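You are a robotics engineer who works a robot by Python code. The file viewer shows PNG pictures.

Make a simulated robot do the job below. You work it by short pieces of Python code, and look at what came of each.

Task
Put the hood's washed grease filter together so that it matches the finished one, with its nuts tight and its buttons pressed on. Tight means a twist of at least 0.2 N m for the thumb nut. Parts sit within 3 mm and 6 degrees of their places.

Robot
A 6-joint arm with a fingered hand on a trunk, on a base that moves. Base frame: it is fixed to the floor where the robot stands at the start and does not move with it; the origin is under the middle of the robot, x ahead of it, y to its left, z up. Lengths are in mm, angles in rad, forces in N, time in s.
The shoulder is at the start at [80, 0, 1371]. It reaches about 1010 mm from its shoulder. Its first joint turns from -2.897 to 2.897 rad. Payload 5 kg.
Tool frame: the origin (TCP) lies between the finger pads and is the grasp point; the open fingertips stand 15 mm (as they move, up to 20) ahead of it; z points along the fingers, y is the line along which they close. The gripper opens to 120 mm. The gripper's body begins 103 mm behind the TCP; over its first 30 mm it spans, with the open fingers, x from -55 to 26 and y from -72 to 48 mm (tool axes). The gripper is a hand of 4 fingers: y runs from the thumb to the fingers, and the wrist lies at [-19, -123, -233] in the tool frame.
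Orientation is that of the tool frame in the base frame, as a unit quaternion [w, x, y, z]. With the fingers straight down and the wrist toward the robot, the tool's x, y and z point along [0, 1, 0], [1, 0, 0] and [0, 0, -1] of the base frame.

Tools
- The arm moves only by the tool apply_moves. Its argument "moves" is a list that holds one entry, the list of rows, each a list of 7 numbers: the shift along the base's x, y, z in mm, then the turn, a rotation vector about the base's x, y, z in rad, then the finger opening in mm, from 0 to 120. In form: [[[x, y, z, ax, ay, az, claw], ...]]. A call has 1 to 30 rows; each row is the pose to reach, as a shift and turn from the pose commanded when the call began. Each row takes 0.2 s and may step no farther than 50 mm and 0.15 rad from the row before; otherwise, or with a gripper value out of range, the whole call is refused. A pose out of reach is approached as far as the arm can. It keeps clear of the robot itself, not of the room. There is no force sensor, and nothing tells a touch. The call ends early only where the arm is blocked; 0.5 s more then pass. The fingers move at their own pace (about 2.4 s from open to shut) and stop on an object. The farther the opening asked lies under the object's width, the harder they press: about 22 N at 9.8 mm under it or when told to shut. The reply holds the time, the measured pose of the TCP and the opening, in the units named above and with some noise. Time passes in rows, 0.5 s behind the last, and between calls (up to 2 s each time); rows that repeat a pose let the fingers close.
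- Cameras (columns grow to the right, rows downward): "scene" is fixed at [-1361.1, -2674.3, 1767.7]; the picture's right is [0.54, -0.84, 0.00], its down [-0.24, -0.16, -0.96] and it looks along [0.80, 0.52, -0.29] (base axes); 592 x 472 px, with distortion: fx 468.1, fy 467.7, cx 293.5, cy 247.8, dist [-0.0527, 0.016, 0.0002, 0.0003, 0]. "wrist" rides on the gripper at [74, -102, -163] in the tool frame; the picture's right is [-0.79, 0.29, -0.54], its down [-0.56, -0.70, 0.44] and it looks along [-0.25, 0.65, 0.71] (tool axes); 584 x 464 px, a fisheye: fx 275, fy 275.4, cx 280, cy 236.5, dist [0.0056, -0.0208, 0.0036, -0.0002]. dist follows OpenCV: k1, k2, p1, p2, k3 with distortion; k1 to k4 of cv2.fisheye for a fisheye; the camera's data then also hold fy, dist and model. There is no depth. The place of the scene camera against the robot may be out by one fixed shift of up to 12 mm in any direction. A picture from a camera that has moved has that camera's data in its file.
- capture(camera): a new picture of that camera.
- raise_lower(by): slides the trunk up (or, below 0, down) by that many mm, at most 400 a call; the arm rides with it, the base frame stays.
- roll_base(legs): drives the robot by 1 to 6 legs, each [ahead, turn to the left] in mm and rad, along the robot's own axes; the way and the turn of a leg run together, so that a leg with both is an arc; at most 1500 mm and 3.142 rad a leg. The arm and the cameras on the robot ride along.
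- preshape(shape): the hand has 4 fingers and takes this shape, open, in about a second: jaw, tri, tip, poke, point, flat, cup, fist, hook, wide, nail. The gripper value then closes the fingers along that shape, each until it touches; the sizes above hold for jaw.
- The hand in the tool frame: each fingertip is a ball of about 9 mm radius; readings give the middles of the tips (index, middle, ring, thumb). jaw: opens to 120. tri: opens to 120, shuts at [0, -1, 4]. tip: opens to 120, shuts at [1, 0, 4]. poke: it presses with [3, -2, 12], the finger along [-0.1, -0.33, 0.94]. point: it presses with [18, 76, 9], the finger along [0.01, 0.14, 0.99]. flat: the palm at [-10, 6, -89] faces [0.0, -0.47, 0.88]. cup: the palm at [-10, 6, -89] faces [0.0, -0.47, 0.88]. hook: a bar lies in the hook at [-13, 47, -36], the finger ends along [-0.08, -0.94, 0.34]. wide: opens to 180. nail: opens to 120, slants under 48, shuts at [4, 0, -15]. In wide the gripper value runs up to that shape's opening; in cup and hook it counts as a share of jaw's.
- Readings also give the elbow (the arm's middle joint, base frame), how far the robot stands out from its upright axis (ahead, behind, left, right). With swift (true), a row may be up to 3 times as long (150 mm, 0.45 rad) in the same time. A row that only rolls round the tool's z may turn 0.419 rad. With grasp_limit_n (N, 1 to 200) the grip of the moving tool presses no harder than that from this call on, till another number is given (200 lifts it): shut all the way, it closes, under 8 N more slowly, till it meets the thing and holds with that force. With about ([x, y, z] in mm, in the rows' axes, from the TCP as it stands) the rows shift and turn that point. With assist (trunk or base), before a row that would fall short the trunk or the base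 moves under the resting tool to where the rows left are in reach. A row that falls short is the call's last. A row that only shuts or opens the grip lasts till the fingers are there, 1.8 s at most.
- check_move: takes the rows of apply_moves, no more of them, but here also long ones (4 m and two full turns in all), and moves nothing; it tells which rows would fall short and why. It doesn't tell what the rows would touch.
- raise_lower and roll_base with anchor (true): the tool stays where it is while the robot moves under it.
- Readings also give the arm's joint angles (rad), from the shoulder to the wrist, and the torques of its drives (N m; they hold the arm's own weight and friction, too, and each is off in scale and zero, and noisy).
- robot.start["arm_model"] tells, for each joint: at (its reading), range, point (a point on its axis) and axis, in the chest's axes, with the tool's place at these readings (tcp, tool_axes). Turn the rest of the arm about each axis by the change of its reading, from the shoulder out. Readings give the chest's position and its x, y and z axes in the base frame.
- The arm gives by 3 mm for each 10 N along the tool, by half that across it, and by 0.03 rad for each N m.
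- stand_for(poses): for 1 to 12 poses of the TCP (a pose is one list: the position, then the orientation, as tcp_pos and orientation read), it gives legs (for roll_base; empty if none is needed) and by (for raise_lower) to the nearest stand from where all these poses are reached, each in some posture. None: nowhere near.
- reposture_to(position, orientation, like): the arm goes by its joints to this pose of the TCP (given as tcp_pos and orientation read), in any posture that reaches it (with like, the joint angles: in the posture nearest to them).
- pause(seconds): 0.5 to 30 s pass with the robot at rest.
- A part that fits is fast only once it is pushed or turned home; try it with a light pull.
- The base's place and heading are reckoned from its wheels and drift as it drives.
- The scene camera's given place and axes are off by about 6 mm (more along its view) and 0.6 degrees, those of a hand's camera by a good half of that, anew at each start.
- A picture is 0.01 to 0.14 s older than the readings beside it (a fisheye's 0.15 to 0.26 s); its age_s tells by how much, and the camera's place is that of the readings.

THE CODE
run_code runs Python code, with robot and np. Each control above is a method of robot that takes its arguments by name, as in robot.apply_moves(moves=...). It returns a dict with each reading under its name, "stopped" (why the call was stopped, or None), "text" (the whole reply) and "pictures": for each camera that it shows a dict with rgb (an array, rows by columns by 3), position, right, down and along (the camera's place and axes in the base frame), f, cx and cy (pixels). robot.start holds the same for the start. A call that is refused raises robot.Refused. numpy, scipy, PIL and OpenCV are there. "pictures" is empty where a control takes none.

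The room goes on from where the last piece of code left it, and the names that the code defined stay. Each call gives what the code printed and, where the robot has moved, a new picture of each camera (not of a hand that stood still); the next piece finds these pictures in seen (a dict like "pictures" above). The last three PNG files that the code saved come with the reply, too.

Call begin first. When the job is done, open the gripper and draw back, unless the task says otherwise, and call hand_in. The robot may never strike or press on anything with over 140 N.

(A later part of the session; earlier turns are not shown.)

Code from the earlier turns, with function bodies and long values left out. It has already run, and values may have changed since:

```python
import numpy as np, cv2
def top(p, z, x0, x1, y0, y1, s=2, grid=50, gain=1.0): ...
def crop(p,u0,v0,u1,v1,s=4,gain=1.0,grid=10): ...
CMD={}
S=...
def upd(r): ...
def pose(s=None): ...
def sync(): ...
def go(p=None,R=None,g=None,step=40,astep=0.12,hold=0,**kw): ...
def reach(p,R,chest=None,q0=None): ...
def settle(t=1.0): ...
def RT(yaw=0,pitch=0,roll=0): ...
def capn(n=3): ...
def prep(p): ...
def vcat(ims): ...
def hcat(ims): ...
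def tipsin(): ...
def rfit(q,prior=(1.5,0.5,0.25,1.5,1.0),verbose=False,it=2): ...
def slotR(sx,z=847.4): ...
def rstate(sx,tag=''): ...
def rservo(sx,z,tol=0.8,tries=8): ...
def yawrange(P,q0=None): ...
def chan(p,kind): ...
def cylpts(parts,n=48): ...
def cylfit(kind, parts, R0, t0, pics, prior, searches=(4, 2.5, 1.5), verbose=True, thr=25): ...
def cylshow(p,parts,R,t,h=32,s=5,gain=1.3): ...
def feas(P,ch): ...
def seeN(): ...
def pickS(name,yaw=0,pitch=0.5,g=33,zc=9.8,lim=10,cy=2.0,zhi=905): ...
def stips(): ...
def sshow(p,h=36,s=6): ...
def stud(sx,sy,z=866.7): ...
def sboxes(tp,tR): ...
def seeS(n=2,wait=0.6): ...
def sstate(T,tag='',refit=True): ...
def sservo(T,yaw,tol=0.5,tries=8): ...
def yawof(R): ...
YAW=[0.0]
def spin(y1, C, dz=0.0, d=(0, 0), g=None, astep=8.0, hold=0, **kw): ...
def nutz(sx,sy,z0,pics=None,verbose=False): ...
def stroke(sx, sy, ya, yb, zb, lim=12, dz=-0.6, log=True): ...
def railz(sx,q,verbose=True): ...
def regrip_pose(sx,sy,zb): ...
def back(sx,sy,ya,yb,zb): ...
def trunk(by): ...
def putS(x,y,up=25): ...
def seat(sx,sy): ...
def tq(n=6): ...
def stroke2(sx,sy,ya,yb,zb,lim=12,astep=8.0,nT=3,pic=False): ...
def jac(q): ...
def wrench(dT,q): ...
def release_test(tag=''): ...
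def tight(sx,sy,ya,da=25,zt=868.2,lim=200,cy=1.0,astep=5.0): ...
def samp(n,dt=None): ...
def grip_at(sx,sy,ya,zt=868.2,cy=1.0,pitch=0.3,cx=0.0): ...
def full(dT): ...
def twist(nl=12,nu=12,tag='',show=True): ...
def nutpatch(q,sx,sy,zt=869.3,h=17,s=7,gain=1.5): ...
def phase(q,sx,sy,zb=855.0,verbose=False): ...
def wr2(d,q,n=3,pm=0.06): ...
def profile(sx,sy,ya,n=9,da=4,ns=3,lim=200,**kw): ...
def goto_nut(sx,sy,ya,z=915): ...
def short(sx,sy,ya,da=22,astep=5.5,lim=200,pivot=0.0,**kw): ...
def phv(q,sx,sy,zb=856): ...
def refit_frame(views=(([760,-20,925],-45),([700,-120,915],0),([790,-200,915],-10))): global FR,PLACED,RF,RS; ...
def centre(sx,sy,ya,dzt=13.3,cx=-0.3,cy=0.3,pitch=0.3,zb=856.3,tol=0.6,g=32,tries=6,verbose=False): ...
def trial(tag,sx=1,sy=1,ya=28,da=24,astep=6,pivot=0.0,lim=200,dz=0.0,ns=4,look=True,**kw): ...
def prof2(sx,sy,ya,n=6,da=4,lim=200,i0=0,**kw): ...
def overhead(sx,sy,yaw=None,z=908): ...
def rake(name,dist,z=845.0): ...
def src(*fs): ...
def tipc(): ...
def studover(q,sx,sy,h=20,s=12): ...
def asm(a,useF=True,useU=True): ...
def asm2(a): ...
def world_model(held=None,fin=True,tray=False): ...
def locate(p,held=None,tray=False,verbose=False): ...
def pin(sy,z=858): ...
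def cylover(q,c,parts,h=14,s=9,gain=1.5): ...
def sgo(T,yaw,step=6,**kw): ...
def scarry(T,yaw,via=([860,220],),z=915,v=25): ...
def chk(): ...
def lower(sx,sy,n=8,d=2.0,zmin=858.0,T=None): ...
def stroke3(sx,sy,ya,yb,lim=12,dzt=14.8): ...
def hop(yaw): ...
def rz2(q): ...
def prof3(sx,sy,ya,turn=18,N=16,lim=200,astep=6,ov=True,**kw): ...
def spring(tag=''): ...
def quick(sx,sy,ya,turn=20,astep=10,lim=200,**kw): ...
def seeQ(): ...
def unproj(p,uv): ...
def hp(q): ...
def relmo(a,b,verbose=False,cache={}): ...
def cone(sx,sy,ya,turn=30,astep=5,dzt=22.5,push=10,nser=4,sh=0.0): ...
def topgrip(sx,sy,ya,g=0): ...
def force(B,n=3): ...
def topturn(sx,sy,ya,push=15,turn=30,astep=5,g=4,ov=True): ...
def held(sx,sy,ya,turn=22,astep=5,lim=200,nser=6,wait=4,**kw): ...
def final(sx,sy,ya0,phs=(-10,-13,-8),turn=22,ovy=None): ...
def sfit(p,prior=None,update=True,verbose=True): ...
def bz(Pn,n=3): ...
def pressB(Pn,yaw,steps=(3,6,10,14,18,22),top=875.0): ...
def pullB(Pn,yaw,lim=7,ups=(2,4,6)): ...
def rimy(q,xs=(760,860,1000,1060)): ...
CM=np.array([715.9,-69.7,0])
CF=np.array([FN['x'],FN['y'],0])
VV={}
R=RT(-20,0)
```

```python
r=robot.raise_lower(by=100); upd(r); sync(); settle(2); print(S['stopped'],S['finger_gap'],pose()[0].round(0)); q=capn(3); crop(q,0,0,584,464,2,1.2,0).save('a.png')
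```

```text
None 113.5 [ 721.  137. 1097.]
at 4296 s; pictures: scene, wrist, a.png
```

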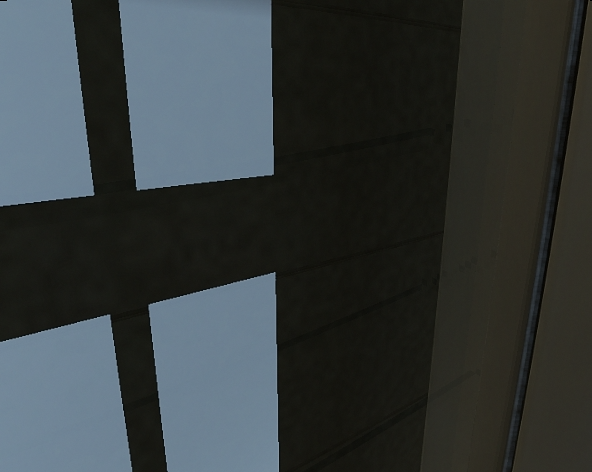

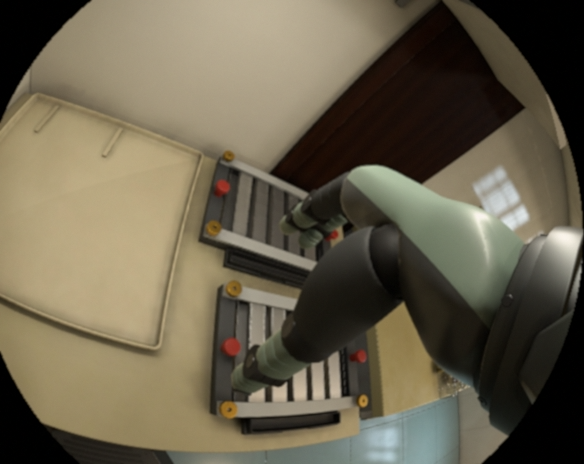

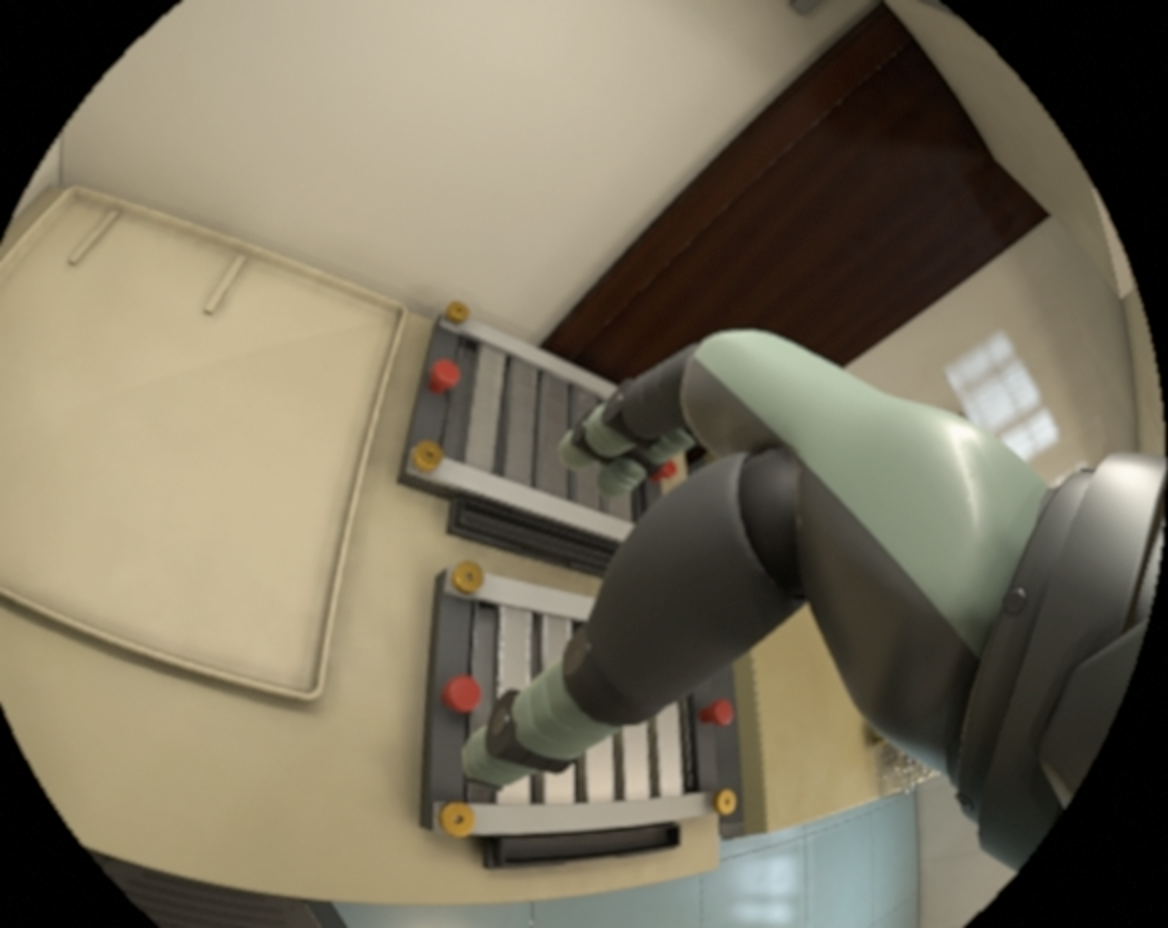

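Request:
hand_in()

```text
Handed in.
```

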